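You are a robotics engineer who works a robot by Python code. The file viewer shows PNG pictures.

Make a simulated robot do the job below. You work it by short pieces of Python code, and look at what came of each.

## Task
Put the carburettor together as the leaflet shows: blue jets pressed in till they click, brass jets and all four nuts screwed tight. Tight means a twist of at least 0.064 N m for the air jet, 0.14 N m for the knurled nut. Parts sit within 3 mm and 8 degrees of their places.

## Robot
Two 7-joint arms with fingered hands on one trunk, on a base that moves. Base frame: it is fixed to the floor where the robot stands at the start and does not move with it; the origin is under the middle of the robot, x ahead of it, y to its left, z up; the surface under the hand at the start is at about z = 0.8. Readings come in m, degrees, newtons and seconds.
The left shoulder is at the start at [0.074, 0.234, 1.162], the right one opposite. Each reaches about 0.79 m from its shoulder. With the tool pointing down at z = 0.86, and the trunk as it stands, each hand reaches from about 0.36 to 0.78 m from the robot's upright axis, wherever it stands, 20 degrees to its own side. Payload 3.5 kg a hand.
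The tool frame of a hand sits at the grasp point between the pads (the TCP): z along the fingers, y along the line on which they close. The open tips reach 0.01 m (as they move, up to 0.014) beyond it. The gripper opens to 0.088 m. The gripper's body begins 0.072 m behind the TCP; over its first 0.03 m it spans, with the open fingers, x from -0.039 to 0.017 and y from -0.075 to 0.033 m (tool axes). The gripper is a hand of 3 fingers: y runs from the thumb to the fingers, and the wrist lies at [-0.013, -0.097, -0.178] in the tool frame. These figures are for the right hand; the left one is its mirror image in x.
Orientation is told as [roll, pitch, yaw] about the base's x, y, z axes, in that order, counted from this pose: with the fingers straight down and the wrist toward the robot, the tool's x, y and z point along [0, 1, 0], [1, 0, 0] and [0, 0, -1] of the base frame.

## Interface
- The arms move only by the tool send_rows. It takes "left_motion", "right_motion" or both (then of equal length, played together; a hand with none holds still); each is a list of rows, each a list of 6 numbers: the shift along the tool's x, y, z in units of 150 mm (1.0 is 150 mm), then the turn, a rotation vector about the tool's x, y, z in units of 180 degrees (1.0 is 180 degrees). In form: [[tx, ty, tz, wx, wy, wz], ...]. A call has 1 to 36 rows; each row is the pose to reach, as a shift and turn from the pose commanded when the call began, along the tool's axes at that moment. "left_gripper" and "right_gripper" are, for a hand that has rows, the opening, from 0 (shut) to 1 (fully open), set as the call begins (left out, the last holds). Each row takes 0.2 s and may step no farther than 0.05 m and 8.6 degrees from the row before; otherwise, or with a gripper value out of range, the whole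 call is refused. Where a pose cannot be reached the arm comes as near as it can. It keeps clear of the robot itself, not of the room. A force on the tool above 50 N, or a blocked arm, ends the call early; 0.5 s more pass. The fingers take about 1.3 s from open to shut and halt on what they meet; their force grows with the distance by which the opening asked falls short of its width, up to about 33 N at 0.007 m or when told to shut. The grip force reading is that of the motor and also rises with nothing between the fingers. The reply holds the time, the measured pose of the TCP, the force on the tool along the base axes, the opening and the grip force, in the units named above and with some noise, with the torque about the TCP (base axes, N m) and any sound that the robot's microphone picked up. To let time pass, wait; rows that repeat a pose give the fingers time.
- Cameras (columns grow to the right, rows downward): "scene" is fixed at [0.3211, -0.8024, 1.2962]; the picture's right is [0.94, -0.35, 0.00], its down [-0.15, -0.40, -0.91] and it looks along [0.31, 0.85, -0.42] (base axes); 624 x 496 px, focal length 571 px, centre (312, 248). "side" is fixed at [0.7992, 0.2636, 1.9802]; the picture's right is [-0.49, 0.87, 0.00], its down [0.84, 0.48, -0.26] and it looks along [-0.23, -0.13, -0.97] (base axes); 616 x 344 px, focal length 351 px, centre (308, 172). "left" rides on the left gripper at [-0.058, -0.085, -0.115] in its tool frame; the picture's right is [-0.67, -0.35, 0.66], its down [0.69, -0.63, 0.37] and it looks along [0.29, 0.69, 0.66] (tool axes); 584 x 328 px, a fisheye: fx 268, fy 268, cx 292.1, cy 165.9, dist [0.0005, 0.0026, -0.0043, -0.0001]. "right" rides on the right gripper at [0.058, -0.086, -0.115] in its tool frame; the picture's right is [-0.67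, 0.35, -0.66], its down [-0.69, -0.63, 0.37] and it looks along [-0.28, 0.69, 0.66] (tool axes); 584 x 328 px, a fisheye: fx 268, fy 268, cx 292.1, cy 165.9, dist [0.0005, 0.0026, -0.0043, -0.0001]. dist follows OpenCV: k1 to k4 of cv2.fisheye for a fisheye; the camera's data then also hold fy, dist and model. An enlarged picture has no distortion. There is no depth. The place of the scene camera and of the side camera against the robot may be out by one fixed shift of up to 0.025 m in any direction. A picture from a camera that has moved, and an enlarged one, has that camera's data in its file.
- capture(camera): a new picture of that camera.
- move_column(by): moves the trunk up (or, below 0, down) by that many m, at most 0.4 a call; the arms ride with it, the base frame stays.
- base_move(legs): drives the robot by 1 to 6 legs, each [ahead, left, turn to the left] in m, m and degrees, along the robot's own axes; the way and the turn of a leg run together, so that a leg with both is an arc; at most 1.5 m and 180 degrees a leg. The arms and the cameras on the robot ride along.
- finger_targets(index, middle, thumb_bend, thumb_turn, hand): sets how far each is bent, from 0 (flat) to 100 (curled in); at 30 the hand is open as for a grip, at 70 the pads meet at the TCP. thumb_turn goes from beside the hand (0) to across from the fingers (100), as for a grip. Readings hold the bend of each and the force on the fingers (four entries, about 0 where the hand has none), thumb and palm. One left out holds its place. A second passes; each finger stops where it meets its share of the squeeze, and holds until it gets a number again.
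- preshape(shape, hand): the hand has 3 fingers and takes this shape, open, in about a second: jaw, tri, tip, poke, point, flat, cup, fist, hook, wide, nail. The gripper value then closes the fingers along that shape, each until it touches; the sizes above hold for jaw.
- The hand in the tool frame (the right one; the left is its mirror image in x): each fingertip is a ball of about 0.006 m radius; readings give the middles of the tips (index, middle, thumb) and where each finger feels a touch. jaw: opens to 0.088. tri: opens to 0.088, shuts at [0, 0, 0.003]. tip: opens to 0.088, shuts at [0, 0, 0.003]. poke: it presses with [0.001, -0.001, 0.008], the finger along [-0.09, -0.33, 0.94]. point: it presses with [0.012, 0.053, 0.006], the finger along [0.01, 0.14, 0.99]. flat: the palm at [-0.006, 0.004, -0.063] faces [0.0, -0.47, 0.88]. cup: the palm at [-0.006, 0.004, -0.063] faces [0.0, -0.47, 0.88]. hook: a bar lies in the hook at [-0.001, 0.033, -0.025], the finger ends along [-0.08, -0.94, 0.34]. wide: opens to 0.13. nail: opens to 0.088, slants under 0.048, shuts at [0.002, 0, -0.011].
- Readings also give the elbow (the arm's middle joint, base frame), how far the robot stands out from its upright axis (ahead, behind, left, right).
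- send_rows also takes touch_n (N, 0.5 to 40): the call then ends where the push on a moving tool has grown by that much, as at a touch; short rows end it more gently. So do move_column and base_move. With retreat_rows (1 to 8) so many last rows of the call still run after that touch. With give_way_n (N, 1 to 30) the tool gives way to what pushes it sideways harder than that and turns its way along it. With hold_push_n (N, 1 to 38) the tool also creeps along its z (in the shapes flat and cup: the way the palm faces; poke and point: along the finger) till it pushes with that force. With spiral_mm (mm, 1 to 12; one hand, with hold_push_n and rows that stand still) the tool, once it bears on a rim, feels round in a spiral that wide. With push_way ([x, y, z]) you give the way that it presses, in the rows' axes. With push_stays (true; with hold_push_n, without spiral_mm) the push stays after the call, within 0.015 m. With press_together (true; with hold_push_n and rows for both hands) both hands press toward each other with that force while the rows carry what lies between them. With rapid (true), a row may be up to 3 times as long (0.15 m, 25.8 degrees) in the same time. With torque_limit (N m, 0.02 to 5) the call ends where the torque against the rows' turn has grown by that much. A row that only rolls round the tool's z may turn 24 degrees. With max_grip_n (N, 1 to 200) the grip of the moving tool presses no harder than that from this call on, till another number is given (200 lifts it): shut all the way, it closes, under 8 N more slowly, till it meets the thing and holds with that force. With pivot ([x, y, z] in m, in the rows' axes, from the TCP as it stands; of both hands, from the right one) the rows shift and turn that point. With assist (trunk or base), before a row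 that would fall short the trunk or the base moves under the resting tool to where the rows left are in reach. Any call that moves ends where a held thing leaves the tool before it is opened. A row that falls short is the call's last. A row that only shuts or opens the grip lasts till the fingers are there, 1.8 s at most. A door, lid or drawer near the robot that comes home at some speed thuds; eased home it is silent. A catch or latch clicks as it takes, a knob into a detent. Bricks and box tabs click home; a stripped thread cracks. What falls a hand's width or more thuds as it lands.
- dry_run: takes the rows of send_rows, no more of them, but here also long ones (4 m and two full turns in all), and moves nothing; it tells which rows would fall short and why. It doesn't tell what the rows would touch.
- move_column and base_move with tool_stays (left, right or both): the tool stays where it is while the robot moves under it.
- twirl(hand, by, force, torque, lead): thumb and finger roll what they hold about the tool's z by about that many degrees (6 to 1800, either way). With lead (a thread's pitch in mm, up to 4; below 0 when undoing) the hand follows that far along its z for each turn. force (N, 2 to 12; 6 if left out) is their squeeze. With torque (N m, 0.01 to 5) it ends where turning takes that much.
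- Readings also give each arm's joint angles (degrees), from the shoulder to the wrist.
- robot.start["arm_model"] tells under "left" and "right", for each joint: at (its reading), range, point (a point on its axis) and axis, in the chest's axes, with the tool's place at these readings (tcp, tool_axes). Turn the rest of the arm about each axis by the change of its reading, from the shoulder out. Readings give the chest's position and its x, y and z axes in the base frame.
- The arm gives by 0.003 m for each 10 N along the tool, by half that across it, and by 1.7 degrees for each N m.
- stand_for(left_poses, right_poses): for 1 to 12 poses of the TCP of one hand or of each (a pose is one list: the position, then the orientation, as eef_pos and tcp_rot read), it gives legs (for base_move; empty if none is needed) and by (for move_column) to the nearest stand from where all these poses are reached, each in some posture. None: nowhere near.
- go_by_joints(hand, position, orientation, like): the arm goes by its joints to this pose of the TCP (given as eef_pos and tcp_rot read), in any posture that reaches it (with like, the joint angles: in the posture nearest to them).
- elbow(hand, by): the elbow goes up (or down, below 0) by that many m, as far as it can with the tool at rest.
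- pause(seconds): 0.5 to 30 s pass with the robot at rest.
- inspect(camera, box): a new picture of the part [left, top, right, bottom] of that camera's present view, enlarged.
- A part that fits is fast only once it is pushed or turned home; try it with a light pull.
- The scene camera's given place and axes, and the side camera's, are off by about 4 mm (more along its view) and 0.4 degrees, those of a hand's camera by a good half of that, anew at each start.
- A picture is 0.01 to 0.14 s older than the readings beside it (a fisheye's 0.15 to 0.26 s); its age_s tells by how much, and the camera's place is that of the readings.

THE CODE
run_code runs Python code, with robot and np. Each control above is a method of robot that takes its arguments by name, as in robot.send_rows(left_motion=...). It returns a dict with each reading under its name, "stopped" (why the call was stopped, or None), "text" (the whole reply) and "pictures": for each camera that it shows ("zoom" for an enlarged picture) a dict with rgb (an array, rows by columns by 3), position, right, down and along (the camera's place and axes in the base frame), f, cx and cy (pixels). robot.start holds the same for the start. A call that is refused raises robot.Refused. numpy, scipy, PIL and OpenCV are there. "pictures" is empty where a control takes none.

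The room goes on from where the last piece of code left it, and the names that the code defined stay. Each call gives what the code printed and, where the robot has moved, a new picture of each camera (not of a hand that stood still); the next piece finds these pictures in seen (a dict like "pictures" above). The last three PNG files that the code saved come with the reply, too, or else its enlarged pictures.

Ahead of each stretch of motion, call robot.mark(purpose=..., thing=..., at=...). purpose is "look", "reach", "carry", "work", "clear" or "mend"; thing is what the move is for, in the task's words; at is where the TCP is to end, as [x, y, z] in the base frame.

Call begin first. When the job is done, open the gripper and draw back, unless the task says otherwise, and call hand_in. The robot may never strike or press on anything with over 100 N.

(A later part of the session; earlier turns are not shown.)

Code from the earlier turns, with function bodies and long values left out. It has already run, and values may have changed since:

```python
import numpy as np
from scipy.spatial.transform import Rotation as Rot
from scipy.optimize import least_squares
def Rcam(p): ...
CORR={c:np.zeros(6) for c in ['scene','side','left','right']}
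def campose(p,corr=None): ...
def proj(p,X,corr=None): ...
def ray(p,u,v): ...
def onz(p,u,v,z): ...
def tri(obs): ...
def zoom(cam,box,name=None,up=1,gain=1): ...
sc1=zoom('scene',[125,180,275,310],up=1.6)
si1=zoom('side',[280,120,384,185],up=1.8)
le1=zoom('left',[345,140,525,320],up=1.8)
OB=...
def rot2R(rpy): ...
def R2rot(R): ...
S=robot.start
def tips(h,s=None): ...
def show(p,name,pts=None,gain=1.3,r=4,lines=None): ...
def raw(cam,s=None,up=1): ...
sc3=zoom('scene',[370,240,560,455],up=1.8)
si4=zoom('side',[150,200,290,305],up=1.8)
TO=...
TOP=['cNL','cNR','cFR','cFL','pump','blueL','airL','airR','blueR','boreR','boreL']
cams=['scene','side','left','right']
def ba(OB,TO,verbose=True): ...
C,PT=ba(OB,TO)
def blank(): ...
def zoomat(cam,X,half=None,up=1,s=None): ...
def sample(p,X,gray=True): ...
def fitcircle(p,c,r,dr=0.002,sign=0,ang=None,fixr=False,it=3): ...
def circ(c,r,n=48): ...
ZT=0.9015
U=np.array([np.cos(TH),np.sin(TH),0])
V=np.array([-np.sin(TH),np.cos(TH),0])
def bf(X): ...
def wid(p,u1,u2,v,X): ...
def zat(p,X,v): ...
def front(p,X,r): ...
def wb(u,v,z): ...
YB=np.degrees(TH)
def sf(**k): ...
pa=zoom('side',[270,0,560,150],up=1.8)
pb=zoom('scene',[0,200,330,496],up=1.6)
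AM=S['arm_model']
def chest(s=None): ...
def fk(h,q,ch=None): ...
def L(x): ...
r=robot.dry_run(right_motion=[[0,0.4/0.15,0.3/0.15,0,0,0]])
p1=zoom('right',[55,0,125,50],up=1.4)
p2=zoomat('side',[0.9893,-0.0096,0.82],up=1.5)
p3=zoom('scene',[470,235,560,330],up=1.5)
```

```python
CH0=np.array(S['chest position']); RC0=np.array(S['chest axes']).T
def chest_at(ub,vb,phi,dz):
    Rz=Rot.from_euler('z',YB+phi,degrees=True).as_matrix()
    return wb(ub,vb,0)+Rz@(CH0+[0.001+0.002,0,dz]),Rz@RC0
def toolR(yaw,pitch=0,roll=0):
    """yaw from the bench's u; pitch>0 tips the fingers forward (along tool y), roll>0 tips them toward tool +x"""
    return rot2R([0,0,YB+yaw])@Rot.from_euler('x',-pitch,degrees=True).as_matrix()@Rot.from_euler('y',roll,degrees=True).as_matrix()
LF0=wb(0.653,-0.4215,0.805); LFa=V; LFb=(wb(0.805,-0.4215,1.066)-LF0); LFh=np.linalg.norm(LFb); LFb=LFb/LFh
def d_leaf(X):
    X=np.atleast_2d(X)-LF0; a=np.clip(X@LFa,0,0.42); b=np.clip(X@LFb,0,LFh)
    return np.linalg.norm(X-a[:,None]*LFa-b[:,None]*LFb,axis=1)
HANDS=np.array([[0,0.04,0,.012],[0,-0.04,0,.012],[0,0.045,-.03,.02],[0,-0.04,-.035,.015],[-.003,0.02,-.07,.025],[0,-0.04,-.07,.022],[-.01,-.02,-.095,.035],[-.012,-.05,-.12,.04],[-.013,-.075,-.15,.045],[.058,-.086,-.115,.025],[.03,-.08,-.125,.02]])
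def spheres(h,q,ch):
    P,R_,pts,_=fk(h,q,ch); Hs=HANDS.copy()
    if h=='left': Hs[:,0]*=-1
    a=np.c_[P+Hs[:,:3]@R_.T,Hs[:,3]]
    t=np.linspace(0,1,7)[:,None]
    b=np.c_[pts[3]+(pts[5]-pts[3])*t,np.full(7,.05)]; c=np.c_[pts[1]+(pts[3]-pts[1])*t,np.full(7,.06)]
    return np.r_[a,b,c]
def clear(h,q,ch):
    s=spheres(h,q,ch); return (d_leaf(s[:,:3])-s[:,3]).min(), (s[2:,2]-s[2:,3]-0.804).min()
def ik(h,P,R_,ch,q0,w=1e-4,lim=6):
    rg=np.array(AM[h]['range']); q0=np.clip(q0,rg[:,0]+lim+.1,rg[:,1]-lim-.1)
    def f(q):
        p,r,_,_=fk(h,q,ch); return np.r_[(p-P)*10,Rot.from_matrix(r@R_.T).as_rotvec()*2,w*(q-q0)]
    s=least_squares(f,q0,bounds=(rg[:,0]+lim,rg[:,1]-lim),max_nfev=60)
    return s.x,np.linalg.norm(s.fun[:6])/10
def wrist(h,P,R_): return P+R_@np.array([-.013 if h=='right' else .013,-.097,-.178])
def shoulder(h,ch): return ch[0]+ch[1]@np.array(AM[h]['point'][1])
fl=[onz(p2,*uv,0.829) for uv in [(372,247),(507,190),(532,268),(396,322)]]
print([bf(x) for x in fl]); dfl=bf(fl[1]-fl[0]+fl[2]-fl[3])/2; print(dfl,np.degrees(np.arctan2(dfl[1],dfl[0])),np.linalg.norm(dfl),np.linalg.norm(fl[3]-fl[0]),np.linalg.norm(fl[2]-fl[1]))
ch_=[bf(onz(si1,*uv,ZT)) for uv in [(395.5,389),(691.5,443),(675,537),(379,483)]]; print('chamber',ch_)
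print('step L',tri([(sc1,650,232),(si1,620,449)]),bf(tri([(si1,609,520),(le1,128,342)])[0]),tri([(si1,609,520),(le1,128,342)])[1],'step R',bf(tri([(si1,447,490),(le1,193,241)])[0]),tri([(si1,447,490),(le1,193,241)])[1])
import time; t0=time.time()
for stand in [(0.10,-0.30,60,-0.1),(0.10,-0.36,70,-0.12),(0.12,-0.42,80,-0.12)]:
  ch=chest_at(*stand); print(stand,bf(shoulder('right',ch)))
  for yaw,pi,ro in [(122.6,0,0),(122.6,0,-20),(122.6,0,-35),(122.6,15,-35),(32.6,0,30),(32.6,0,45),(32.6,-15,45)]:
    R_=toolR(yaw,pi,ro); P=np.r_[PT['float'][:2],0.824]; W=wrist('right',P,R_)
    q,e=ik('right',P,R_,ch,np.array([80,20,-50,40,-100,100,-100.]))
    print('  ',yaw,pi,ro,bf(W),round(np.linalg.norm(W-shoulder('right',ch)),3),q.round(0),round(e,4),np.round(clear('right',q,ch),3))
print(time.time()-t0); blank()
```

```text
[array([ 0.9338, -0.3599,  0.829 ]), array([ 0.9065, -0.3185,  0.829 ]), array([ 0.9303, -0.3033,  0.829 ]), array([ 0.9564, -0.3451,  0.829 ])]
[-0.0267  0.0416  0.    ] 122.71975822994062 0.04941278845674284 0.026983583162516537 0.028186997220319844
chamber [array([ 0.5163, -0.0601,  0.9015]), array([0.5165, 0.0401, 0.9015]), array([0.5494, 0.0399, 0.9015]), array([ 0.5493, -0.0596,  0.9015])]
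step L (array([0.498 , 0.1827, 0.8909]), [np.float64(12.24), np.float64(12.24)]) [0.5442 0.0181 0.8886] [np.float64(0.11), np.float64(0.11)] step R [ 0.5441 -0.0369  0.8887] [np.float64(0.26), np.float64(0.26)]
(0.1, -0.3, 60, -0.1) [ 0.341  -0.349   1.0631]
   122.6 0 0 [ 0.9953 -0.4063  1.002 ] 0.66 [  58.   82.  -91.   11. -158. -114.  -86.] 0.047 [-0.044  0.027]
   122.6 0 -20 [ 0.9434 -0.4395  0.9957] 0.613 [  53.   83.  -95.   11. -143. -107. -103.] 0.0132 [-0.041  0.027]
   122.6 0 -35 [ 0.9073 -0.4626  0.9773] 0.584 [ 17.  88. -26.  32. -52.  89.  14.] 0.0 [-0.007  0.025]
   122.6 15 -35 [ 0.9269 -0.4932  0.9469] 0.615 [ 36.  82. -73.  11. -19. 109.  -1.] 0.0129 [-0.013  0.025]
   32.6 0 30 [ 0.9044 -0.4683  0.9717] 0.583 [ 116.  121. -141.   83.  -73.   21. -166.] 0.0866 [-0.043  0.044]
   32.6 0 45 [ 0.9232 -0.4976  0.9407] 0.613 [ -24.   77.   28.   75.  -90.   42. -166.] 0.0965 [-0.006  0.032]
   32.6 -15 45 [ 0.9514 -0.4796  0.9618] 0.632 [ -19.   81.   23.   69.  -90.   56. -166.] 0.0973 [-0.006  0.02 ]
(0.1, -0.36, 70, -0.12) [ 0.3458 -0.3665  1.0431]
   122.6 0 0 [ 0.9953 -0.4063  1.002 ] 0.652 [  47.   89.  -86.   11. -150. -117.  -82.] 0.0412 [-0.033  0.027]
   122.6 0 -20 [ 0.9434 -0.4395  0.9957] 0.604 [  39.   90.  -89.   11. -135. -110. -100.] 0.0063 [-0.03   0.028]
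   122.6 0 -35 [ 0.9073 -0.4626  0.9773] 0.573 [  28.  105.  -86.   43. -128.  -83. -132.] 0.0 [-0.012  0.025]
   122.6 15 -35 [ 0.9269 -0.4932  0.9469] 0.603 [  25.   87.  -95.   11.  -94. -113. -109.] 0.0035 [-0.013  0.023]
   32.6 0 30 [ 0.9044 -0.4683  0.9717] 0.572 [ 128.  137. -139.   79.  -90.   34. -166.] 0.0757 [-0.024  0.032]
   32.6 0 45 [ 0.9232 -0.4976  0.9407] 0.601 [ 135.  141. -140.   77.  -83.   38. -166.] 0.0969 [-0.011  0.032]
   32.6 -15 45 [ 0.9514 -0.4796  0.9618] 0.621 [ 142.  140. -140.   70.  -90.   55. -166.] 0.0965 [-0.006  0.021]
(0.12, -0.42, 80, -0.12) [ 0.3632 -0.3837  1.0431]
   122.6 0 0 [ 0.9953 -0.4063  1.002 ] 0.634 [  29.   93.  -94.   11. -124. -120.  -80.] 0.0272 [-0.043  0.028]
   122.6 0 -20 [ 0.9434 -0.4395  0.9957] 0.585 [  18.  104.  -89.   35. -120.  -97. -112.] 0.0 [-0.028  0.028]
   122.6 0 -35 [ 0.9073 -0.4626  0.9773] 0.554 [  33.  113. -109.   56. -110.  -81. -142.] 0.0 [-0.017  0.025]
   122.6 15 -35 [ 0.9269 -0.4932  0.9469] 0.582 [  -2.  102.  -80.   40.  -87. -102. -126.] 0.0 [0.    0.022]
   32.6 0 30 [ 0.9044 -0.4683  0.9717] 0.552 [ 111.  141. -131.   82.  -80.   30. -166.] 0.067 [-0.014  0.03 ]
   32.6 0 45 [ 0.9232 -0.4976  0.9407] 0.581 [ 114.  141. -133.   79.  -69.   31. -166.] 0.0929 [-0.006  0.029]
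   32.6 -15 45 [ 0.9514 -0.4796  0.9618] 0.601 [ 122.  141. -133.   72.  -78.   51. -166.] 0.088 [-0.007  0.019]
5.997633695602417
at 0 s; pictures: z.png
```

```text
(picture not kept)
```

```python
def rodr(a,th):
    K=np.array([[0,-a[2],a[1]],[a[2],0,-a[0]],[-a[1],a[0],0]])
    return np.eye(3)+np.sin(th)[:,None,None]*K+(1-np.cos(th))[:,None,None]*(K@K)
def fkb(h,Q):
    m=AM[h];N=len(Q); R=np.tile(np.eye(3),(N,1,1)); t=np.zeros((N,3)); pts=[];axs=[]
    for i in range(7):
        p_=np.array(m['point'][i]);a_=np.array(m['axis'][i]);a_=a_/np.linalg.norm(a_)
        pts.append(R@p_+t); axs.append(R@a_)
        Ri=rodr(a_,np.radians(Q[:,i]-m['at'][i]))
        t=t+np.einsum('nij,nj->ni',R,p_-Ri@p_); R=R@Ri
    return R@np.array(m['tcp'])+t,R@np.array(m['tool_axes']).T,np.stack(pts,1),np.stack(axs,1)
rng=np.random.default_rng(0)
def ikb(h,P,R_,ch,N=150,Q=None,lim=5,it=45):
    rg=np.array(AM[h]['range']); lo,hi=rg[:,0]+lim,rg[:,1]-lim
    Q=rng.uniform(lo,hi,(N,7)) if Q is None else np.array(Q,float)
    Pc=ch[1].T@(P-ch[0]); Rc=ch[1].T@R_
    for k in range(it):
        p,r,pts,axs=fkb(h,Q)
        e=np.c_[(Pc-p)*4,Rot.from_matrix(Rc@r.transpose(0,2,1)).as_rotvec()]
        J=np.concatenate([np.cross(axs,p[:,None]-pts)*4,axs],2).transpose(0,2,1)
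        dq=np.einsum('nji,nj->ni',J,np.linalg.solve(J@J.transpose(0,2,1)+np.eye(6)*(0.02 if k<it//2 else 0.001),e[...,None])[...,0])
        dq=np.degrees(dq); dq*=np.minimum(1,25/np.maximum(abs(dq).max(1),1e-9))[:,None]
        Q=np.clip(Q+dq,lo,hi)
    return Q[np.linalg.norm(e,axis=1)<0.004]
def margin(h,Q):
    rg=np.array(AM[h]['range']); return np.minimum(Q-rg[:,0],rg[:,1]-Q).min(-1)
def clearb(h,Q,ch):
    p,r,pts,_=fkb(h,Q); p=p@ch[1].T+ch[0]; r=ch[1]@r; pts=pts@ch[1].T+ch[0]
    Hs=HANDS.copy()
    if h=='left': Hs[:,0]*=-1
    t=np.linspace(0,1,7)[None,:,None]
    X=np.concatenate([p[:,None]+np.einsum('nij,kj->nki',r,Hs[:,:3]),pts[:,3:4]+(pts[:,5:6]-pts[:,3:4])*t,pts[:,1:2]+(pts[:,3:4]-pts[:,1:2])*t],1)
    rad=np.r_[Hs[:,3],np.full(7,.048),np.full(7,.058)]
    dl=(d_leaf(X.reshape(-1,3)).reshape(len(Q),-1)-rad).min(1); dt=(X[:,2:,2]-rad[2:]-0.804).min(1)
    return dl,dt,pts[:,3]
def best(h,P,R_,ch,N=120):
    Q=ikb(h,P,R_,ch,N)
    if not len(Q): return 'none'
    dl,dt,el=clearb(h,Q,ch); mg=margin(h,Q); out=''
    for sg in (1,-1):
        k=np.where(np.sign(Q[:,5])==sg)[0]
        if len(k):
            sc=np.minimum(np.minimum(dl[k],0.04)*1000,mg[k]*2); i=k[sc.argmax()]
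            out+=f' | {Q[i].round(0)} lf {dl[i]:.3f} ({dl[k].min():.3f}..{dl[k].max():.3f}) tb {dt[i]:.3f} mg {mg[i]:.0f} elz {el[i][2]:.2f}'
    return out
t0=time.time()
for stand in [(0.07,-0.55,60,-0.1),(0.09,-0.6,80,-0.1)]:
  ch=chest_at(*stand); print(stand,bf(shoulder('right',ch)))
  for yaw,pi,ro in [(122.6,0,-20),(122.6,0,-35),(122.6,0,-45),(32.6,0,0),(32.6,0,20),(32.6,0,30),(32.6,15,30),(32.6,20,45),(32.6,30,45)]:
    R_=toolR(yaw,pi,ro); P=np.r_[PT['float'][:2],0.824]; W=wrist('right',P,R_)
    print('  ',yaw,pi,ro,bf(W).round(2),round(np.linalg.norm(W-shoulder('right',ch)),3),best('right',P,R_,ch))
print(time.time()-t0)
pc=zoom('left',[440,190,584,328],up=1.5)
for z in (0.2,0.25,0.3,0.35): print(z,onz(pc,452,310,z),onz(pc,470,270,z),onz(pc,680,180,z),onz(pc,640,580,z),onz(pa,443,390,z),onz(pa,412,455,z),onz(pa,107,413,z))
for u in (0.325,0.335): 
    for uv in [(220,222),(225,262),(440,460),(447,522)]:
        t,d_=ray(pb,*uv); X=t+d_*(u-t@U)/(d_@U); print(u,bf(X))
blank()
```

```text
(0.07, -0.55, 60, -0.1) [ 0.311  -0.599   1.0631]
   122.6 0 -20 [ 0.94 -0.44  1.  ] 0.656 none
   122.6 0 -35 [ 0.91 -0.46  0.98] 0.618 none
   122.6 0 -45 [ 0.89 -0.48  0.96] 0.597 none
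   32.6 0 0 [ 0.86 -0.39  1.  ] 0.587  | [  66.   63.  -36.   25. -127.   62.  164.] lf -0.030 (-0.047..-0.030) tb 0.030 mg 8 elz 1.01 | [ 72.  66. -66.  26. 108. -55.  17.] lf -0.030 (-0.047..-0.030) tb 0.030 mg 24 elz 1.03
   32.6 0 20 [ 0.89 -0.45  0.99] 0.604 none
   32.6 0 30 [ 0.9  -0.47  0.97] 0.615 none
   32.6 15 30 [ 0.88 -0.49  0.94] 0.588  | [ 68.  72. -97.  27.   1.  41. 123.] lf 0.052 (0.027..0.056) tb 0.024 mg 25 elz 1.02 | [ 49.  60.   4.  26. 103. -56.  -9.] lf 0.054 (0.027..0.056) tb 0.024 mg 24 elz 0.97
   32.6 20 45 [ 0.89 -0.52  0.9 ] 0.611 none
   32.6 30 45 [ 0.88 -0.52  0.88] 0.608 none
(0.09, -0.6, 80, -0.1) [ 0.3332 -0.5637  1.0631]
   122.6 0 -20 [ 0.94 -0.44  1.  ] 0.626 none
   122.6 0 -35 [ 0.91 -0.46  0.98] 0.589  | [ 23.  81.  -6.  26. -77.  77.  36.] lf 0.040 (-0.000..0.040) tb 0.025 mg 24 elz 1.00 | [ 24.  77.  10.  26. 132. -81. -97.] lf 0.039 (-0.000..0.040) tb 0.025 mg 24 elz 0.99
   122.6 0 -45 [ 0.89 -0.48  0.96] 0.569  | [  3.  79.   9.  44. -67.  60.  39.] lf 0.061 (-0.012..0.061) tb 0.021 mg 42 elz 0.99 | [  53.   98. -105.   45. -129.  -56. -144.] lf 0.041 (-0.012..0.061) tb 0.021 mg 28 elz 1.08
   32.6 0 0 [ 0.86 -0.39  1.  ] 0.554  | [  19.   71.   23.   51. -154.   77.  167.] lf -0.014 (-0.047..-0.014) tb 0.030 mg 5 elz 0.96 | [ 15.  79.   8.  51.  82. -68.  33.] lf -0.011 (-0.047..-0.011) tb 0.030 mg 49 elz 0.99
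   32.6 0 20 [ 0.89 -0.45  0.99] 0.574  | [ 22.  92. -37.  40. -57.  47. 161.] lf 0.026 (-0.025..0.028) tb 0.028 mg 11 elz 1.04 | [ 15.  77.  16.  40. 102. -66.  19.] lf 0.030 (-0.025..0.030) tb 0.028 mg 38 elz 0.98
   32.6 0 30 [ 0.9  -0.47  0.97] 0.586  | [ 25.  89. -42.  30. -42.  54. 148.] lf 0.044 (-0.000..0.047) tb 0.026 mg 24 elz 1.03 | [ 19.  82.  -7.  29. 136. -61.   6.] lf 0.047 (-0.001..0.047) tb 0.026 mg 27 elz 1.00
   32.6 15 30 [ 0.88 -0.49  0.94] 0.561  | [ 12.  97. -49.  50.  17.  30. 115.] lf 0.061 (-0.011..0.073) tb 0.024 mg 48 elz 1.06 | [ 20.  54.  63.  51.  75. -75.   5.] lf 0.052 (-0.011..0.073) tb 0.024 mg 49 elz 0.89
   32.6 20 45 [ 0.89 -0.52  0.9 ] 0.586  | [  7.  82. -22.  33.  -5.  50. 113.] lf 0.091 (0.030..0.093) tb 0.015 mg 31 elz 0.99 | [  13.   86.  -46.   33. -135.  -52.  -48.] lf 0.086 (0.030..0.093) tb 0.015 mg 29 elz 1.00
   32.6 30 45 [ 0.88 -0.52  0.88] 0.584  | [ 35.  89. -99.  37.  64.  65.  76.] lf 0.076 (0.028..0.096) tb 0.006 mg 35 elz 1.02 | [ 10.  60.  44.  36. 130. -58. -29.] lf 0.093 (0.028..0.096) tb 0.006 mg 34 elz 0.91
3.468395233154297
0.2 [0.1937 0.1653 0.2   ] [0.2207 0.1083 0.2   ] [ 0.2147 -0.1477  0.2   ] [-0.035   0.2191  0.2   ] [-0.17    0.1908  0.2   ] [-0.0576  0.1976  0.2   ] [ 0.1011 -0.2121  0.2   ]
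0.25 [0.2002 0.1634 0.25  ] [0.226  0.1091 0.25  ] [ 0.2202 -0.1349  0.25  ] [-0.0178  0.2147  0.25  ] [-0.1427  0.1926  0.25  ] [-0.0334  0.1992  0.25  ] [ 0.1208 -0.199   0.25  ]
0.3 [0.2067 0.1615 0.3   ] [0.2312 0.1099 0.3   ] [ 0.2257 -0.1221  0.3   ] [-0.0006  0.2102  0.3   ] [-0.1154  0.1943  0.3   ] [-0.0093  0.2007  0.3   ] [ 0.1404 -0.1859  0.3   ]
0.35 [0.2132 0.1596 0.35  ] [0.2364 0.1106 0.35  ] [ 0.2312 -0.1093  0.35  ] [0.0167 0.2058 0.35  ] [-0.0881  0.196   0.35  ] [0.0148 0.2023 0.35  ] [ 0.1601 -0.1728  0.35  ]
0.325 [0.325  0.2257 0.7287]
0.325 [0.325  0.2331 0.6902]
0.325 [ 0.325  -0.148   0.7271]
0.325 [ 0.325  -0.1463  0.6798]
0.335 [0.335  0.2641 0.709 ]
0.335 [0.335  0.2717 0.6691]
0.335 [ 0.335  -0.1228  0.7073]
0.335 [ 0.335  -0.121   0.6583]
at 0 s; pictures: z.png
```

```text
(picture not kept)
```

```python
from scipy.spatial.transform import Slerp
ST=dict(robot.start)
LOG=[]
def upd(r):
    for k,v in r.items():
        if k not in('pictures',): ST[k]=v
    LOG.append({k:v for k,v in r.items() if k!='pictures'}); return r
def pose(h): return np.array(ST[h+'_eef_pos']),rot2R(ST[h+'_tcp_rot'])
def tips(h,s=None):
    s=s or ST; return np.array(s[h+'_eef_pos'])+np.array(s[h+'_fingertips'])@rot2R(s[h+'_tcp_rot']).T
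def chest(s=None):
    s=s or ST; return np.array(s['chest position']),np.array(s['chest axes']).T
def curve(P0,R0,wps,blend=0.04):
    """dense polyline with rounded corners; returns positions, rotations, path length (turns count too)"""
    Ps=[np.array(P0,float)]+[np.array(w[0],float) for w in wps]; Rs=[R0]+[w[1] for w in wps]
    n=len(Ps); seg=[max(np.linalg.norm(Ps[i+1]-Ps[i]),1e-6) for i in range(n-1)]
    def at(i,f): return np.r_[Ps[i]+(Ps[i+1]-Ps[i])*f,i+f]
    pts=[at(0,0)]
    for i in range(1,n-1):
        b=wps[i-1][2] if len(wps[i-1])>2 else blend
        fa=min(b/seg[i-1],0.5 if i>1 else 0.9); fb=min(b/seg[i],0.5 if i<n-2 else 0.9)
        A,B,C_=at(i-1,1-fa),at(i,0),at(i,fb)
        pts+=list(np.linspace(pts[-1],A,30)[1:])
        pts+=[(1-t)**2*A+2*t*(1-t)*B+t*t*C_ for t in np.linspace(0,1,30)[1:]]
    pts+=list(np.linspace(pts[-1],at(n-2,1),30)[1:]); pts=np.array(pts)
    sl=Slerp(np.arange(n),Rot.from_matrix(np.array(Rs))); rr=sl(np.clip(pts[:,3],0,n-1))
    ds=np.maximum(np.linalg.norm(np.diff(pts[:,:3],axis=0),axis=1),np.degrees((rr[1:]*rr[:-1].inv()).magnitude())*0.05/8.6)
    return pts,sl,np.r_[0,np.cumsum(ds+1e-9)]
def nrows(Ls,v):
    step=v*0.2; ramp=3
    return int(max(1,np.ceil(Ls/step)+(ramp-1 if Ls>2*step else (1 if Ls>0.3*step else 0))))
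def mkrows(P0,R0,wps,v=0.2,n=None,blend=0.04,ease=True):
    pts,sl,s=curve(P0,R0,wps,blend)
    n=n or (nrows(s[-1],v) if ease else int(max(1,np.ceil(s[-1]/(v*.2)-1e-6))))
    w=np.minimum(1,np.minimum(np.arange(1,n+1),np.arange(n,0,-1))/3.) if ease else np.ones(n)
    ss=np.cumsum(w)/w.sum()*s[-1]
    X=np.c_[[np.interp(ss,s,pts[:,k]) for k in range(4)]].T; RR=sl(np.clip(X[:,3],0,len(wps))).as_matrix()
    rows=[L(np.r_[R0.T@(x[:3]-P0)/0.15,Rot.from_matrix(R0.T@r).as_rotvec()/np.pi]) for x,r in zip(X,RR)]
    return rows
def rep(r=None,hs=('right','left')):
    if r is not None and r.get('stopped'): print('STOPPED:',r['stopped'])
    if r is not None:
        for ln in r['text'].split('\n'):
            k=ln.split(':')[0]
            if not(k.startswith(('left_','right_')) and k.split('_',1)[1] in('eef_pos','tcp_rot','contact_force','moment','opening','gripper_force','shape','bend','finger forces','fingertips','joint angles','elbow')) and k not in('time','trunk travel left (down, up)','robot x, y, heading','stands out','chest position','chest axes'): print('  >',ln)
    for h in hs:
        P,R_=pose(h); o=np.array(ST[h+'_tcp_rot'])
        print(f"{h[0].upper()} t={ST['time']:.1f} bench",bf(P),'rot',(o-[0,0,YB]).round(1),'F',ST[h+'_contact_force'],'M',ST[h+'_moment'],'open',ST[h+'_opening'],'gf',ST[h+'_gripper_force'],'ff',ST[h+'_finger forces'],'q',np.round(ST[h+'_joint angles']).astype(int))
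def move(h,wps,v=0.2,grip=None,hold=0,blend=0.04,ease=True,other=None,ogrip=None,quiet=False,n=None,**kw):
    P0,R0=pose(h); o='left' if h=='right' else 'right'
    if other:
        n=max(len(mkrows(P0,R0,wps,v,blend=blend)),len(mkrows(*pose(o),other,v,blend=blend)))
    rows=mkrows(P0,R0,wps,v,n=n,blend=blend,ease=ease); rows+=[rows[-1]]*hold
    a={h+'_motion':rows}
    if other:
        ro=mkrows(*pose(o),other,v,n=n,blend=blend); a[o+'_motion']=ro+[ro[-1]]*hold
        if ogrip is not None: a[o+'_gripper']=float(ogrip/0.088)
    if grip is not None: a[h+'_gripper']=float(min(1,grip/0.088))
    r=upd(robot.send_rows(**a,**kw))
    if not quiet: rep(r,(h,o) if other else (h,))
    return r
def still(h,n=1,grip=None,**kw):
    a={h+'_motion':[[0.]*6]*n}
    if grip is not None: a[h+'_gripper']=float(min(1,grip/0.088))
    r=upd(robot.send_rows(**a,**kw)); rep(r,(h,)); return r
def dry(h,wps):
    P0,R0=pose(h); rows=[L(np.r_[R0.T@(w[0]-P0)/0.15,Rot.from_matrix(R0.T@w[1]).as_rotvec()/np.pi]) for w in wps]
    r=robot.dry_run(**{h+'_motion':rows}); print(r['text'].split('\n'+h+' fingertips')[0]); return r
def mark(p,t,at): robot.mark(purpose=p,thing=t,at=L(at))
def up(X,z): return np.array([X[0],X[1],z])
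for yaw in (-19,0,20,40):
    R_=toolR(yaw); print('yaw',yaw)
    dry('right',[(up(PT['ch1'],0.88),R_),(up(PT['ch1'],0.83),R_),(up(PT['ch1'],0.95),R_),(up(PT['boreL'],0.96),toolR(yaw+20)),(up(PT['boreL'],0.915),toolR(yaw+20))])
ch=chest()
for yaw in (-20,0,20,40,60):
    print(yaw,'ch1',best('right',up(PT['ch1'],0.83),toolR(yaw),ch)); print(yaw,'bL',best('right',up(PT['boreL'],0.92),toolR(yaw),ch))
blank()
```

```text
yaw -19
every row is in reach
yaw 0
every row is in reach
yaw 20
right hand would fall short: row 3, 4 (row 3: joint 3, 5 at its end (1 is at the shoulder); short by 0.04 m and 0.0 degrees; another posture of the arm reaches the last pose; with assist the robot looks for a place from which the rows are in reach)
yaw 40
right hand would fall short: row 1, 2, 3, 4 (row 1: joint 7 at its end (1 is at the shoulder); short by 0.093 m and 18.0 degrees; another posture of the arm reaches the last pose; with assist the robot looks for a place from which the rows are in reach)
-20 ch1  | [ 30.   7.   3. 102. 150. 104. 154.] lf 0.151 (0.151..0.151) tb 0.014 mg 14 elz 0.88 | [ 102.   57. -125.  103.   50.  -44.  117.] lf 0.151 (0.151..0.151) tb 0.036 mg 22 elz 1.21
-20 bL  | [ 129.   -1. -108.   84. -119.   74.  -82.] lf 0.191 (0.191..0.191) tb 0.126 mg 22 elz 1.26 | [  95.    0.  -77.   85.   86. -118.  142.] lf 0.191 (0.191..0.191) tb 0.126 mg 23 elz 1.12
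0 ch1  | [  81.   66.  -96.  101. -141.   39. -130.] lf 0.149 (0.149..0.149) tb 0.036 mg 23 elz 1.15 | [  31.   14.    3.   99.   53. -102.   23.] lf 0.149 (0.149..0.149) tb 0.022 mg 37 elz 0.88
0 bL  | [ 125.    6. -106.   91. -128.   64.  -90.] lf 0.191 (0.191..0.191) tb 0.126 mg 29 elz 1.26 | [ 125.    6. -106.   91.   87.  -64.  124.] lf 0.191 (0.191..0.191) tb 0.126 mg 29 elz 1.26
20 ch1  | [  37.   44.  -23.   93. -144.   77.  149.] lf 0.151 (0.151..0.151) tb 0.036 mg 20 elz 0.97 | [  33.   20.    3.   93.   70. -102.    5.] lf 0.151 (0.151..0.151) tb 0.036 mg 43 elz 0.90
20 bL  | [ 118.   12. -103.   94. -132.   54. -107.] lf 0.196 (0.196..0.196) tb 0.126 mg 32 elz 1.24 | [102.  14. -87.  94.  75. -73.  96.] lf 0.196 (0.195..0.196) tb 0.126 mg 37 elz 1.17
40 ch1  | [ 63.  63. -68.  86. -91.  48. 133.] lf 0.159 (0.159..0.159) tb 0.036 mg 39 elz 1.09 | [ 68.  64. -75.  86. 117. -44. -24.] lf 0.159 (0.159..0.159) tb 0.036 mg 47 elz 1.11
40 bL  | [ 107.   17.  -94.   93. -127.   49. -137.] lf 0.205 (0.205..0.205) tb 0.126 mg 35 elz 1.20 | [ 72.   7. -56.  93.  70. -91.  55.] lf 0.205 (0.204..0.205) tb 0.126 mg 30 elz 1.02
60 ch1  | [ 61.  56. -59.  74. -89.  69.  99.] lf 0.170 (0.170..0.170) tb 0.036 mg 70 elz 1.07 | [  44.   22.    5.   73.   97. -122.  -26.] lf 0.170 (0.170..0.170) tb 0.036 mg 42 elz 0.94
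60 bL  | [ 131.    9. -124.   87.  -11.    9.  138.] lf 0.216 (0.216..0.216) tb 0.126 mg 23 elz 1.29 | [ 91.  17. -77.  88.  91. -58.  29.] lf 0.216 (0.216..0.216) tb 0.126 mg 40 elz 1.12
at 0 s; pictures: scene, side, z.png
```

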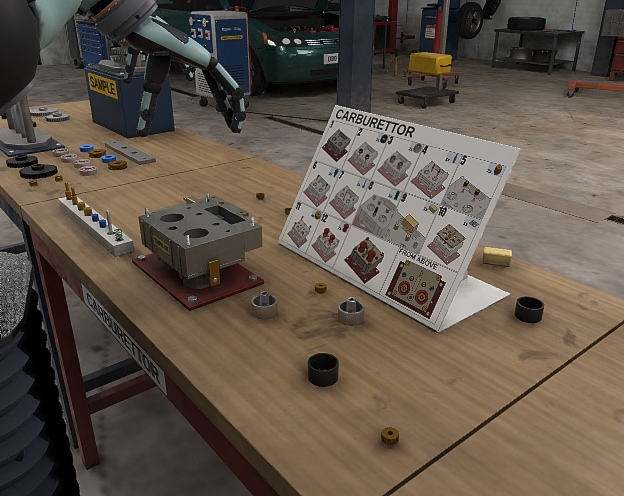

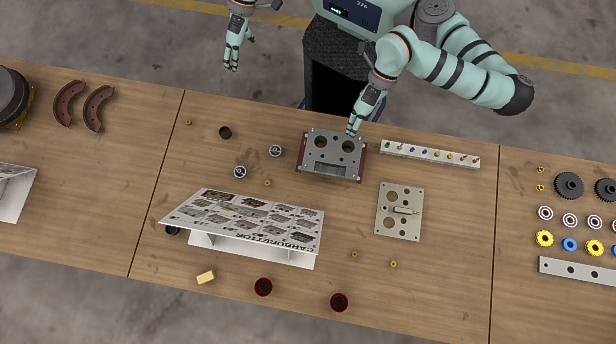

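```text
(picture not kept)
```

```python
ch=chest()
R1=toolR(20); P1=up(PT['ch1'],0.90)
Q=ikb('right',P1,R1,ch,300); Q=Q[Q[:,5]<0]; dl,dt,el=clearb('right',Q,ch)
o=np.argsort(el[:,2])
for i in o[::max(1,len(o)//10)]: print(Q[i].round(0),bf(el[i]).round(2))
qa=np.array(ST['right_joint angles']); qb=Q[np.argmin(abs(el[:,2]-1.08))]; print(qb)
QQ=qa+(qb-qa)*np.linspace(0,1,11)[:,None]
p_,r_,_,_=fkb('right',QQ); dl,dt,el=clearb('right',QQ,ch)
for k in range(11): print(bf(ch[1]@p_[k]+ch[0]).round(3),round(dl[k],3),round(dt[k],3))
pp=zoomat('side',PT['ch1']); print(fitcircle(pp,PT['ch1'],0.0207,dr=0.001,sign=1,ang=np.arange(100,290,5)),fitcircle(pp,PT['ch1'],0.0185,dr=0.001,sign=1))
pp=zoomat('right',PT['ch1']); print(fitcircle(pp,PT['ch1'],0.0185,dr=0.001,sign=1))
blank()
```

```text
[  42.    8.   18.   98.   73. -130.   12.] [ 0.16 -0.33  0.91]
[  48.   -5.   33.   99.   62. -138.    3.] [ 0.19 -0.27  0.92]
[  51.  -10.   40.   99.   57. -139.   -2.] [ 0.2  -0.25  0.93]
[  58.  -16.   52.   99.   46. -139.  -13.] [ 0.22 -0.22  0.96]
[ 43.  50. -23.  99.  88. -85.  21.] [ 0.09 -0.49  1.  ]
[ 48.  57. -33.  99.  89. -75.  21.] [ 0.09 -0.51  1.04]
[ 54.  63. -44.  99.  91. -66.  21.] [ 0.09 -0.52  1.07]
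[ 73.  71. -73. 100.  94. -46.  20.] [ 0.1  -0.53  1.15]
[ 88.  73. -94. 100.  97. -35.  19.] [ 0.11 -0.52  1.19]
[119.  -9. 142.  99. -33. -87. -90.] [ 0.29 -0.19  1.21]
[ 105.   69. -119.  100.  104.  -20.   13.] [ 0.13 -0.5   1.24]
[ 54.2124  63.5073 -44.9634  99.1935  91.1669 -64.9573  21.4215]
[ 0.329 -0.296  1.145] 0.407 0.301
[ 0.322 -0.235  1.128] 0.396 0.299
[ 0.318 -0.177  1.144] 0.399 0.298
[ 0.332 -0.14   1.19 ] 0.407 0.296
[ 0.373 -0.141  1.242] 0.405 0.295
[ 0.436 -0.183  1.271] 0.383 0.293
[ 0.501 -0.251  1.254] 0.335 0.292
[ 0.545 -0.324  1.187] 0.266 0.273
[ 0.551 -0.379  1.086] 0.206 0.233
[ 0.514 -0.401  0.981] 0.174 0.182
[ 0.448 -0.392  0.9  ] 0.18 0.106
(array([ 0.5521, -0.2245,  0.8285]), np.float64(0.02132084304501056), 0.0001334194958592244) (array([ 0.5518, -0.2249,  0.8285]), np.float64(0.01835252246720362), 4.671836564630952e-05)
(array([ 0.5521, -0.2246,  0.8285]), np.float64(0.018373817876234762), 2.8423897741604656e-05)
at 0 s; pictures: z.png
```

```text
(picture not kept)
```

```python
PT['ch1']=np.array([0.552,-0.2247,0.8285])
P1=up(PT['ch1'],0.90)
mark('reach','black choke ring (step 2)',up(PT['ch1'],0.829))
r=upd(robot.go_by_joints(hand='right',position=L(P1),orientation=L(R2rot(R1)),like=L(qb))); rep(r)
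print(ST['chest position'],ST['chest axes'],ST['right_eef_pos'],P1,ST['right_fingertips'])
```

```text
R t=4.5 bench [ 0.4483 -0.3922  0.9007] rot [ 0.1  0.  20.1] F [-0.3, 0.1, -0.6] M [-0.02, -0.04, -0.02] open 0.0878 gf 0.0 ff [0.0, 0.0, 0.0, 0.0, 0.1, 0.0] q [ 54  64 -45 100  91 -65  22]
L t=4.5 bench [0.4548 0.0364 1.1462] rot [ -0.1   0.2 -18.9] F [-0.9, -0.7, 0.5] M [-0.02, 0.0, 0.0] open 0.0875 gf 0.1 ff [0.0, 0.0, 0.1, 0.1, 0.1, 0.0] q [  98   79  -51  131  123 -115  114]
[0.0165, -0.0003, 1.1468] [[0.9897, 0.0, -0.1429], [0.0, 1.0, 0.0002], [0.1429, -0.0002, 0.9897]] [0.5517, -0.2246, 0.9007] [ 0.552  -0.2247  0.9   ] [[0.0059, 0.0496, 0.0019], [-0.0088, 0.05, 0.0029], [-0.0003, -0.0493, 0.0019]]
at 5 s; pictures: scene, right, side
```

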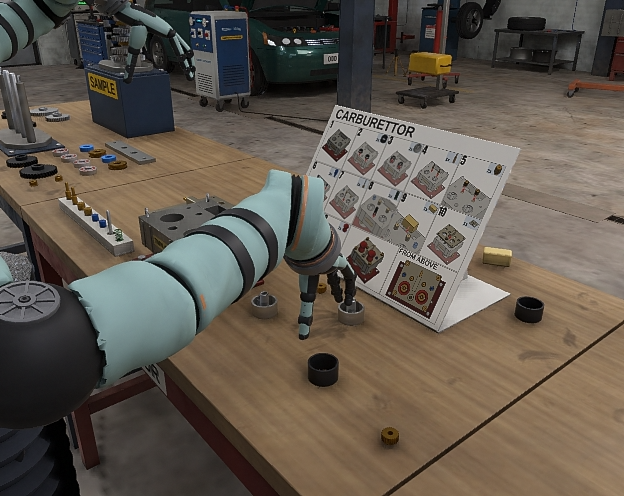

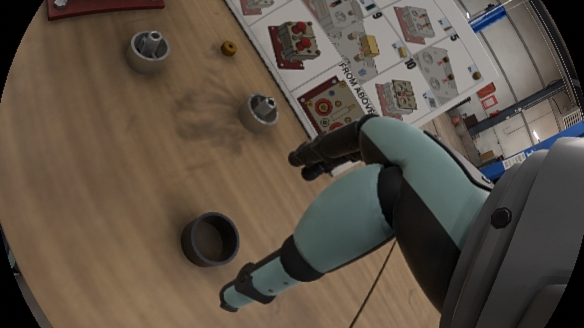

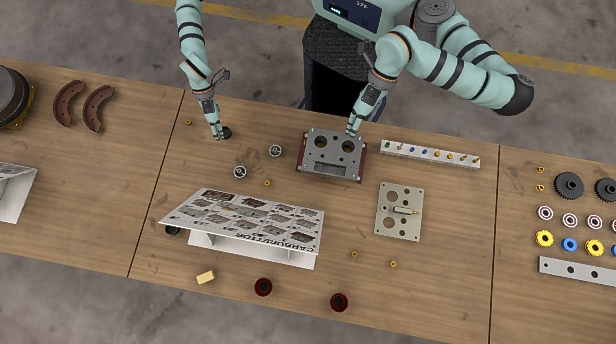

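```python
r3=zoom('right',[115,15,295,150],up=1.7); show(r3,'a.png',[PT[k] for k in('venAt','venBt','nut1')])
r4=zoom('right',[170,200,250,280],up=1.2); show(r4,'b.png',[PT['ch1']],lines=[circ(PT['ch1'],0.01837)],gain=1.8)
print(fitcircle(r4,PT['ch1'],0.0185,dr=0.0012,sign=1), PT['ch1'])
s5=zoom('scene',[280,265,384,348],up=1.5); show(s5,'c.png',tips('right'),gain=1.6)
P,R_=pose('right'); print((np.array(r3['position'])-P)@R_, (np.array(S['pictures']['right']['position'])-S['right_eef_pos'])@rot2R(S['right_tcp_rot']))
print(np.degrees(Rot.from_matrix((R_.T@Rcam(r3))@(rot2R(S['right_tcp_rot']).T@Rcam(S['pictures']['right'])).T).as_rotvec()))
```

```text
(array([ 0.552 , -0.2238,  0.8285]), np.float64(0.018401320997833207), 0.00017321840012710088) [ 0.552  -0.2247  0.8285]
[ 0.0582 -0.0864 -0.1132] [ 0.0561 -0.0866 -0.1128]
[-0.0485  0.0543  0.1045]
at 5 s; pictures: a.png, b.png, c.png
```

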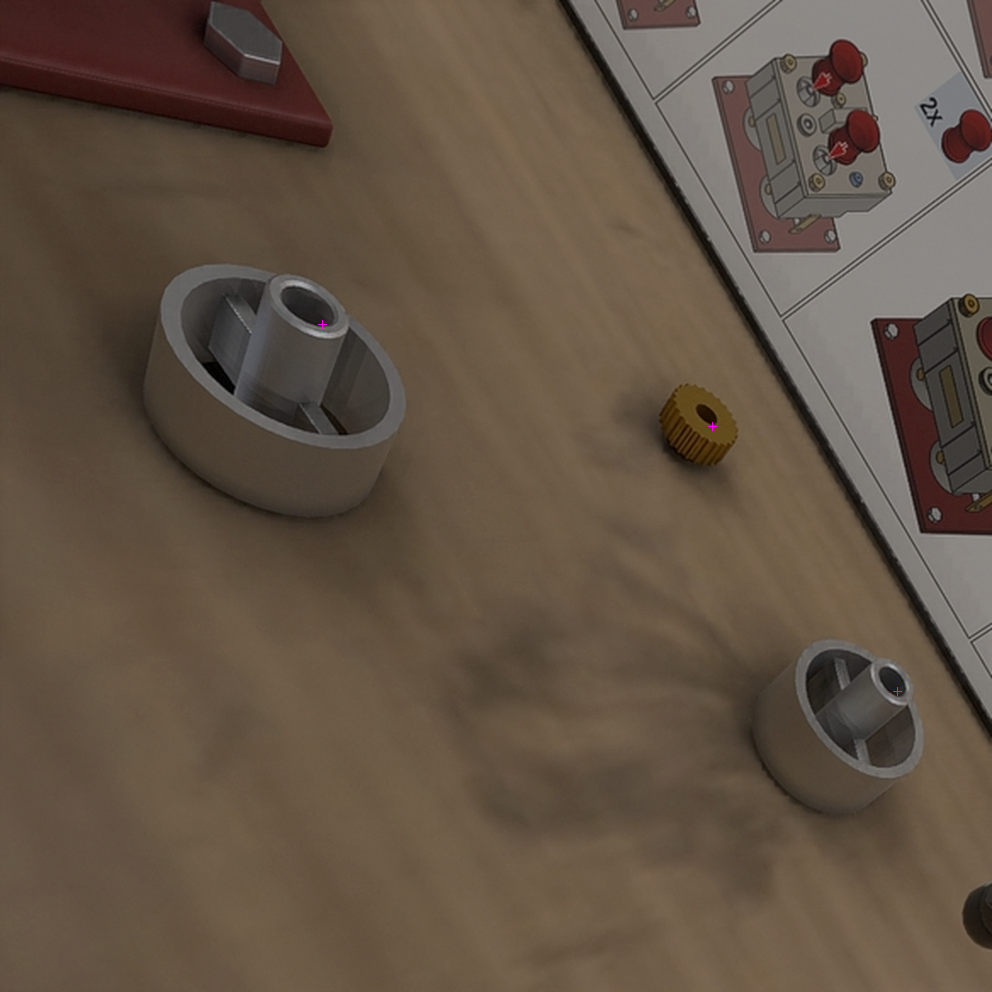

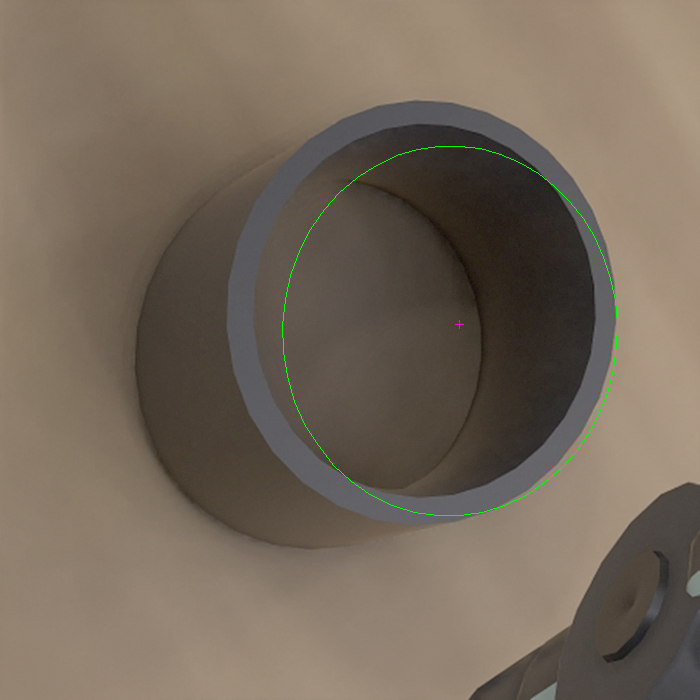

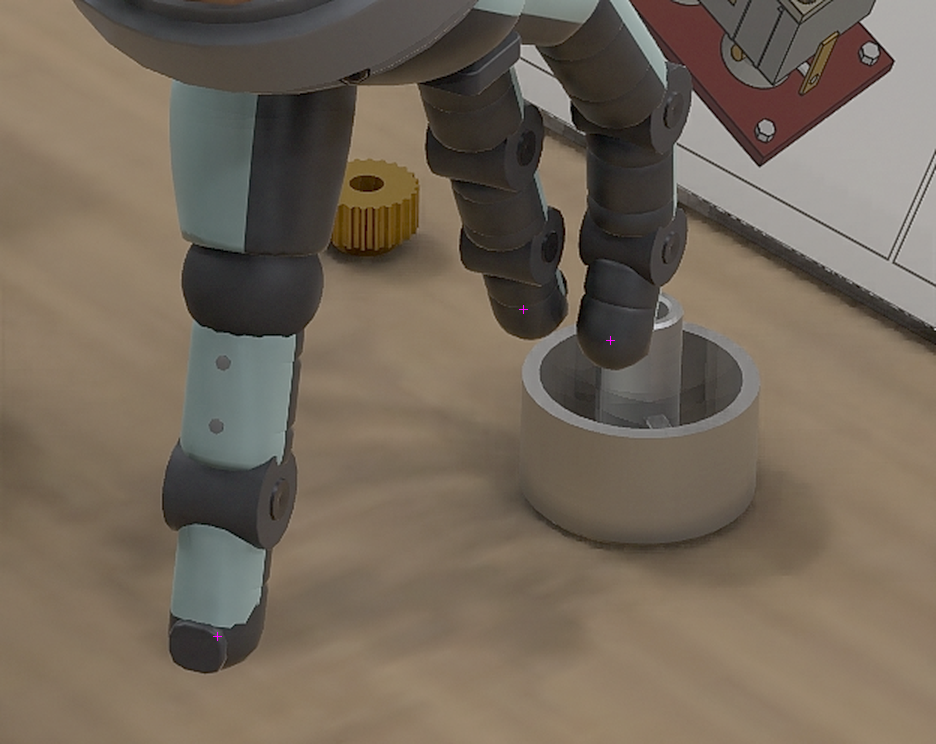

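```python
MOUNT={'right':(np.array([0.058,-0.086,-0.115]),rot2R(S['right_tcp_rot']).T@Rcam(S['pictures']['right'])),
       'left':(np.array([-0.058,-0.085,-0.115]),rot2R(S['left_tcp_rot']).T@Rcam(S['pictures']['left']))}
VC={}   # per-view corrections of the TCP reading
def tag(p,s=None):
    s=s or ST; c=p['cam']
    if c in MOUNT: p['tcp']=(np.array(s[c+'_eef_pos']),rot2R(s[c+'_tcp_rot'])); p['view']=(c,round(s['time'],2))
    p['R0']=Rcam(p); return p
def campose(p,corr=None):
    C=corr or CORR; c=C[p['cam']]
    if p['cam'] in MOUNT:
        P,R_=p['tcp']; vc=C.get(p['view'])
        if vc is not None: P=P+vc[3:]; R_=R_@Rot.from_rotvec(vc[:3]).as_matrix()
        t,Rm=MOUNT[p['cam']]
        return R_@Rm@Rot.from_rotvec(c[:3]).as_matrix(),P+R_@(t+c[3:])
    R=p['R0'] if 'R0' in p else Rcam(p)
    return R@Rot.from_rotvec(c[:3]).as_matrix(), np.array(p['position'])+R@c[3:]
_zoom0=zoom
def zoom(*a,**k): return tag(_zoom0(*a,**k))
def cap(cam):
    p=dict(robot.capture(camera=cam)['pictures'][cam]); p['cam']=cam; return tag(p)
def zoomat(cam,X,half=None,up=1):
    base=cap(cam); u,v=proj(base,np.array(X,float)); H,W=base['rgb'].shape[:2]
    if half is None: hw,hh={'scene':(52,41.3),'side':(51.3,28.7)}.get(cam,(40,40))
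    else: hw,hh=(half,half*H/W) if cam in('scene','side') else (half,half)
    u=np.clip(u,hw,W-hw); v=np.clip(v,hh,H-hh)
    return zoom(cam,[u-hw,v-hh,u+hw,v+hh],up=up)
for o in OB.values():
    for p,_,_ in o: tag(p,S)
for t in TO: tag(t[0],S)
for p in (pc,p1): tag(p,S)
for p in (r3,r4,s5): tag(p)
OB['venAt'].append((r3,308,305)); OB['venBt'].append((r3,891,681)); OB['nut1'].append((r3,707,415))
c_,r_,e=fitcircle(r4,onz(r4,432,304,0.8285),0.0185,dr=0.0015,sign=1); print(c_,r_,e); OB['ch1'].append((r4,*proj(r4,c_)))
# tips in own camera are fixed in the tool frame
TO+=[(s5,tips('right')[0],526,302,5),(s5,tips('right')[1],615,332,5),(s5,tips('right')[2],224,626,8)]
NUTS=['nut1','nut2','nut3','nut4']
def ba(OB,TO,verbose=True,extra=None):
    names=list(OB); X0=np.array([PT[n] if n in PT else tri(OB[n])[0] for n in names])
    views=sorted({p['view'] for o in OB.values() for p,_,_ in o if 'view' in p}); keys=cams+views; nk=6*len(keys)
    grp={}
    for i,n in enumerate(names):
        for p,u,v in OB[n]: grp.setdefault(id(p),(p,[],[])); grp[id(p)][1].append(i); grp[id(p)][2].append((u,v))
    it=[i for i,n in enumerate(names) if n in TOP]; inu=[i for i,n in enumerate(names) if n in NUTS]
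    def unpack(x): return {c:x[6*i:6*i+6] for i,c in enumerate(keys)}, x[nk:nk+3], x[nk+3], x[nk+4:].reshape(-1,3)
    def res(x,det=False):
        C,sh,zt,X=unpack(x); out=[];D=[]
        for p,ii,uv in grp.values():
            e=proj(p,X[ii],C)-uv; sg=max(1.0,p['f']/1500) if 'view' in p else 1.0; out.append((e/sg).ravel())
            if det: D+=[(names[i],p.get('view',p['cam']),ee) for i,ee in zip(ii,e)]
        out.append((X[it,2]-zt)/0.0002); out.append((X[inu,2]-X[inu,2].mean())/0.0003)
        for p,P,u,v,s in TO:
            e=proj(p,P,C)-[u,v]; out.append(e/s); D.append(('tip',p['cam'],e/s*2))
        for c_,p in (('scene',sc1),('side',si1)):
            out+=[C[c_][:3]/np.radians(0.4),(p['R0']@C[c_][3:]-sh)/0.004]
        for c_ in ('left','right'): out+=[C[c_][:3]/np.radians(0.3),C[c_][3:]/0.003]
        for v_ in views: out+=[C[v_][:3]/np.radians(0.06),C[v_][3:]/0.0003]
        out.append(sh/0.012)
        if extra: out.append(extra(dict(zip(names,X)),zt))
        return D if det else np.concatenate(out)
    x0=np.r_[np.concatenate([CORR.get(c,np.zeros(6)) for c in keys]),np.zeros(3),0.9,X0.ravel()]
    s=least_squares(res,x0,loss='soft_l1',f_scale=2,x_scale=0.001,max_nfev=25)
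    C,sh,zt,X=unpack(s.x)
    if verbose:
        for c_ in keys: print(c_,np.degrees(C[c_][:3]).round(2),(C[c_][3:]*1000).round(2))
        print('shift',sh,'ztop',zt)
        for n,cm,e in res(s.x,True):
            if np.linalg.norm(e)>3: print('  ',n,cm,e.round(1))
    return C,dict(zip(names,X))
t0=time.time(); old=dict(PT)
C,PTn=ba(OB,TO); CORR.update(C); PT.update(PTn); print(time.time()-t0)
for n in ('boreR','boreL','ch1','venAt','nut1','nut2','nut4'): print(n,PT[n],((PT[n]-old[n])*1000).round(1))
blank()
```

```text
[ 0.5382 -0.2265  0.8285] 0.01818256179435938 2.249044526771854e-05
scene [ 0.04 -0.11 -0.14] [ 1.24  8.38 -2.82]
side [-0.25 -0.01 -0.09] [-10.95  -4.42   8.69]
left [ 0.12 -0.01 -0.16] [-0.91 -1.33 -3.72]
right [-0.14 -0.03  0.25] [-2.47  6.04  1.01]
('left', 0.0) [-0.   -0.01 -0.  ] [-0.01 -0.01  0.03]
('right', 0.0) [ 0.01  0.02 -0.02] [-0.06  0.1   0.18]
('right', 4.5) [-0.   -0.02  0.03] [ 0.17 -0.03 -0.19]
shift [-0.0006 -0.0089 -0.0065] ztop 0.9016698853045496
   tip scene [ 1.8 -2.6]
9.053417205810547
boreR [0.4417 0.0951 0.9016] [-0.4  0.1  0.2]
boreL [0.4128 0.1795 0.9016] [-0.3  0.1  0.2]
ch1 [ 0.5511 -0.2241  0.8278] [-0.9  0.6 -0.7]
venAt [ 0.5227 -0.0357  0.8387] [-0.7  0.3 -0.1]
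nut1 [ 0.6325 -0.0024  0.8149] [-0.5  0.1 -0.5]
nut2 [ 0.5817 -0.3614  0.815 ] [-0.8  0.2 -1.3]
nut4 [0.6594 0.4844 0.8148] [-0.4 -0.3  1.1]
at 5 s; pictures: z.png
```

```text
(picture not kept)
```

```python
R1=toolR(20)
G=up(PT['ch1'],0.8305)-R1@[-0.001,0,0]
move('right',[(G,R1)],v=0.12,grip=0.058)
print(ST['right_fingertips'],tips('right')-PT['ch1'])
r=still('right',1,grip=0,max_grip_n=10)
print(ST['right_fingertips'],(tips('right')-PT['ch1'])@R1); print(r['text'])
```

```text
> right joints allow a turn about the tool's z of: [110.0, -120.0]
R t=6.0 bench [ 0.4466 -0.3889  0.8295] rot [ 0.1  0.  20.1] F [-0.6, 0.3, -0.9] M [-0.02, 0.0, 0.02] open 0.0599 gf 0.0 ff [0.1, 0.0, 0.1, 0.0, 0.1, 0.0] q [ 48  59 -47  95  83 -57  17]
[[0.0064, 0.0346, 0.0034], [-0.0087, 0.0341, 0.003], [-0.0003, -0.0348, 0.0031]] [[ 0.0208  0.0289 -0.0016]
 [ 0.0299  0.0169 -0.0013]
 [-0.0289 -0.02   -0.0014]]
  > left_mean force: [-0.09, 0.09, -0.16]
  > right_mean force: [0.14, -0.01, -0.02]
  > right joints allow a turn about the tool's z of: [110.0, -120.0]
R t=8.7 bench [ 0.4466 -0.3889  0.8297] rot [ 0.1  0.  20.1] F [-0.6, -0.5, -0.1] M [0.0, -0.01, -0.03] open 0.0 gf 9.9 ff [0.1, 0.0, 0.0, 0.0, 0.0, 0.0] q [ 48  59 -47  95  83 -57  17]
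[[0.0055, 0.003, 0.003], [-0.0092, 0.0023, 0.0029], [0.0006, -0.0057, 0.0032]] [[ 0.0085  0.0027  0.001 ]
 [-0.0062  0.0021  0.001 ]
 [ 0.0035 -0.006   0.0013]]
time: 8.7
left_eef_pos: [0.4181, 0.1827, 1.1462]
left_tcp_rot: [-0.1, 0.2, 0.1]
left_contact_force: [1.4, -1.1, 0.3]
left_mean force: [-0.09, 0.09, -0.16]
left_moment: [-0.04, 0.0, -0.01]
left_opening: 0.0875
left_gripper_force: 0.1
left_shape: jaw
left_bend: [30.0, 30.0, 30.0, 97.0]
left_finger forces: [0.0, 0.0, 0.1, 0.1, 0.1, 0.0]
left_fingertips: [[-0.0047, 0.0491, 0.0027], [0.0094, 0.0505, 0.0031], [0.0004, -0.0503, 0.0017]]
left_joint angles: [98.2, 78.9, -50.9, 131.2, 123.3, -114.7, 113.5]
left_elbow: [0.2462, 0.4648, 1.2518]
right_eef_pos: [0.549, -0.222, 0.8297]
right_tcp_rot: [0.1, 0.0, 39.1]
right_contact_force: [-0.6, -0.5, -0.1]
right_mean force: [0.14, -0.01, -0.02]
right_moment: [0.0, -0.01, -0.03]
right_opening: 0.0
right_gripper_force: 9.9
right_shape: jaw
right_bend: [70.0, 71.0, 70.0, 100.0]
right_finger forces: [0.1, 0.0, 0.0, 0.0, 0.0, 0.0]
right_fingertips: [[0.0055, 0.003, 0.003], [-0.0092, 0.0023, 0.0029], [0.0006, -0.0057, 0.0032]]
right_joint angles: [48.4, 58.9, -47.0, 95.3, 83.1, -57.4, 17.0]
right_elbow: [0.2454, -0.4573, 1.0371]
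right joints allow a turn about the tool's z of: [110.0, -120.0]
trunk travel left (down, up): [-0.225, 0.23]
robot x, y, heading: [-0.001, -0.0002, 0.0]
stands out: [0.589, 0.23, 0.529, 0.531]
chest position: [0.0165, -0.0003, 1.1468]
chest axes: [[0.9897, 0.0, -0.1429], [0.0, 1.0, 0.0002], [0.1429, -0.0001, 0.9897]]
at 9 s; pictures: scene, right, side
```

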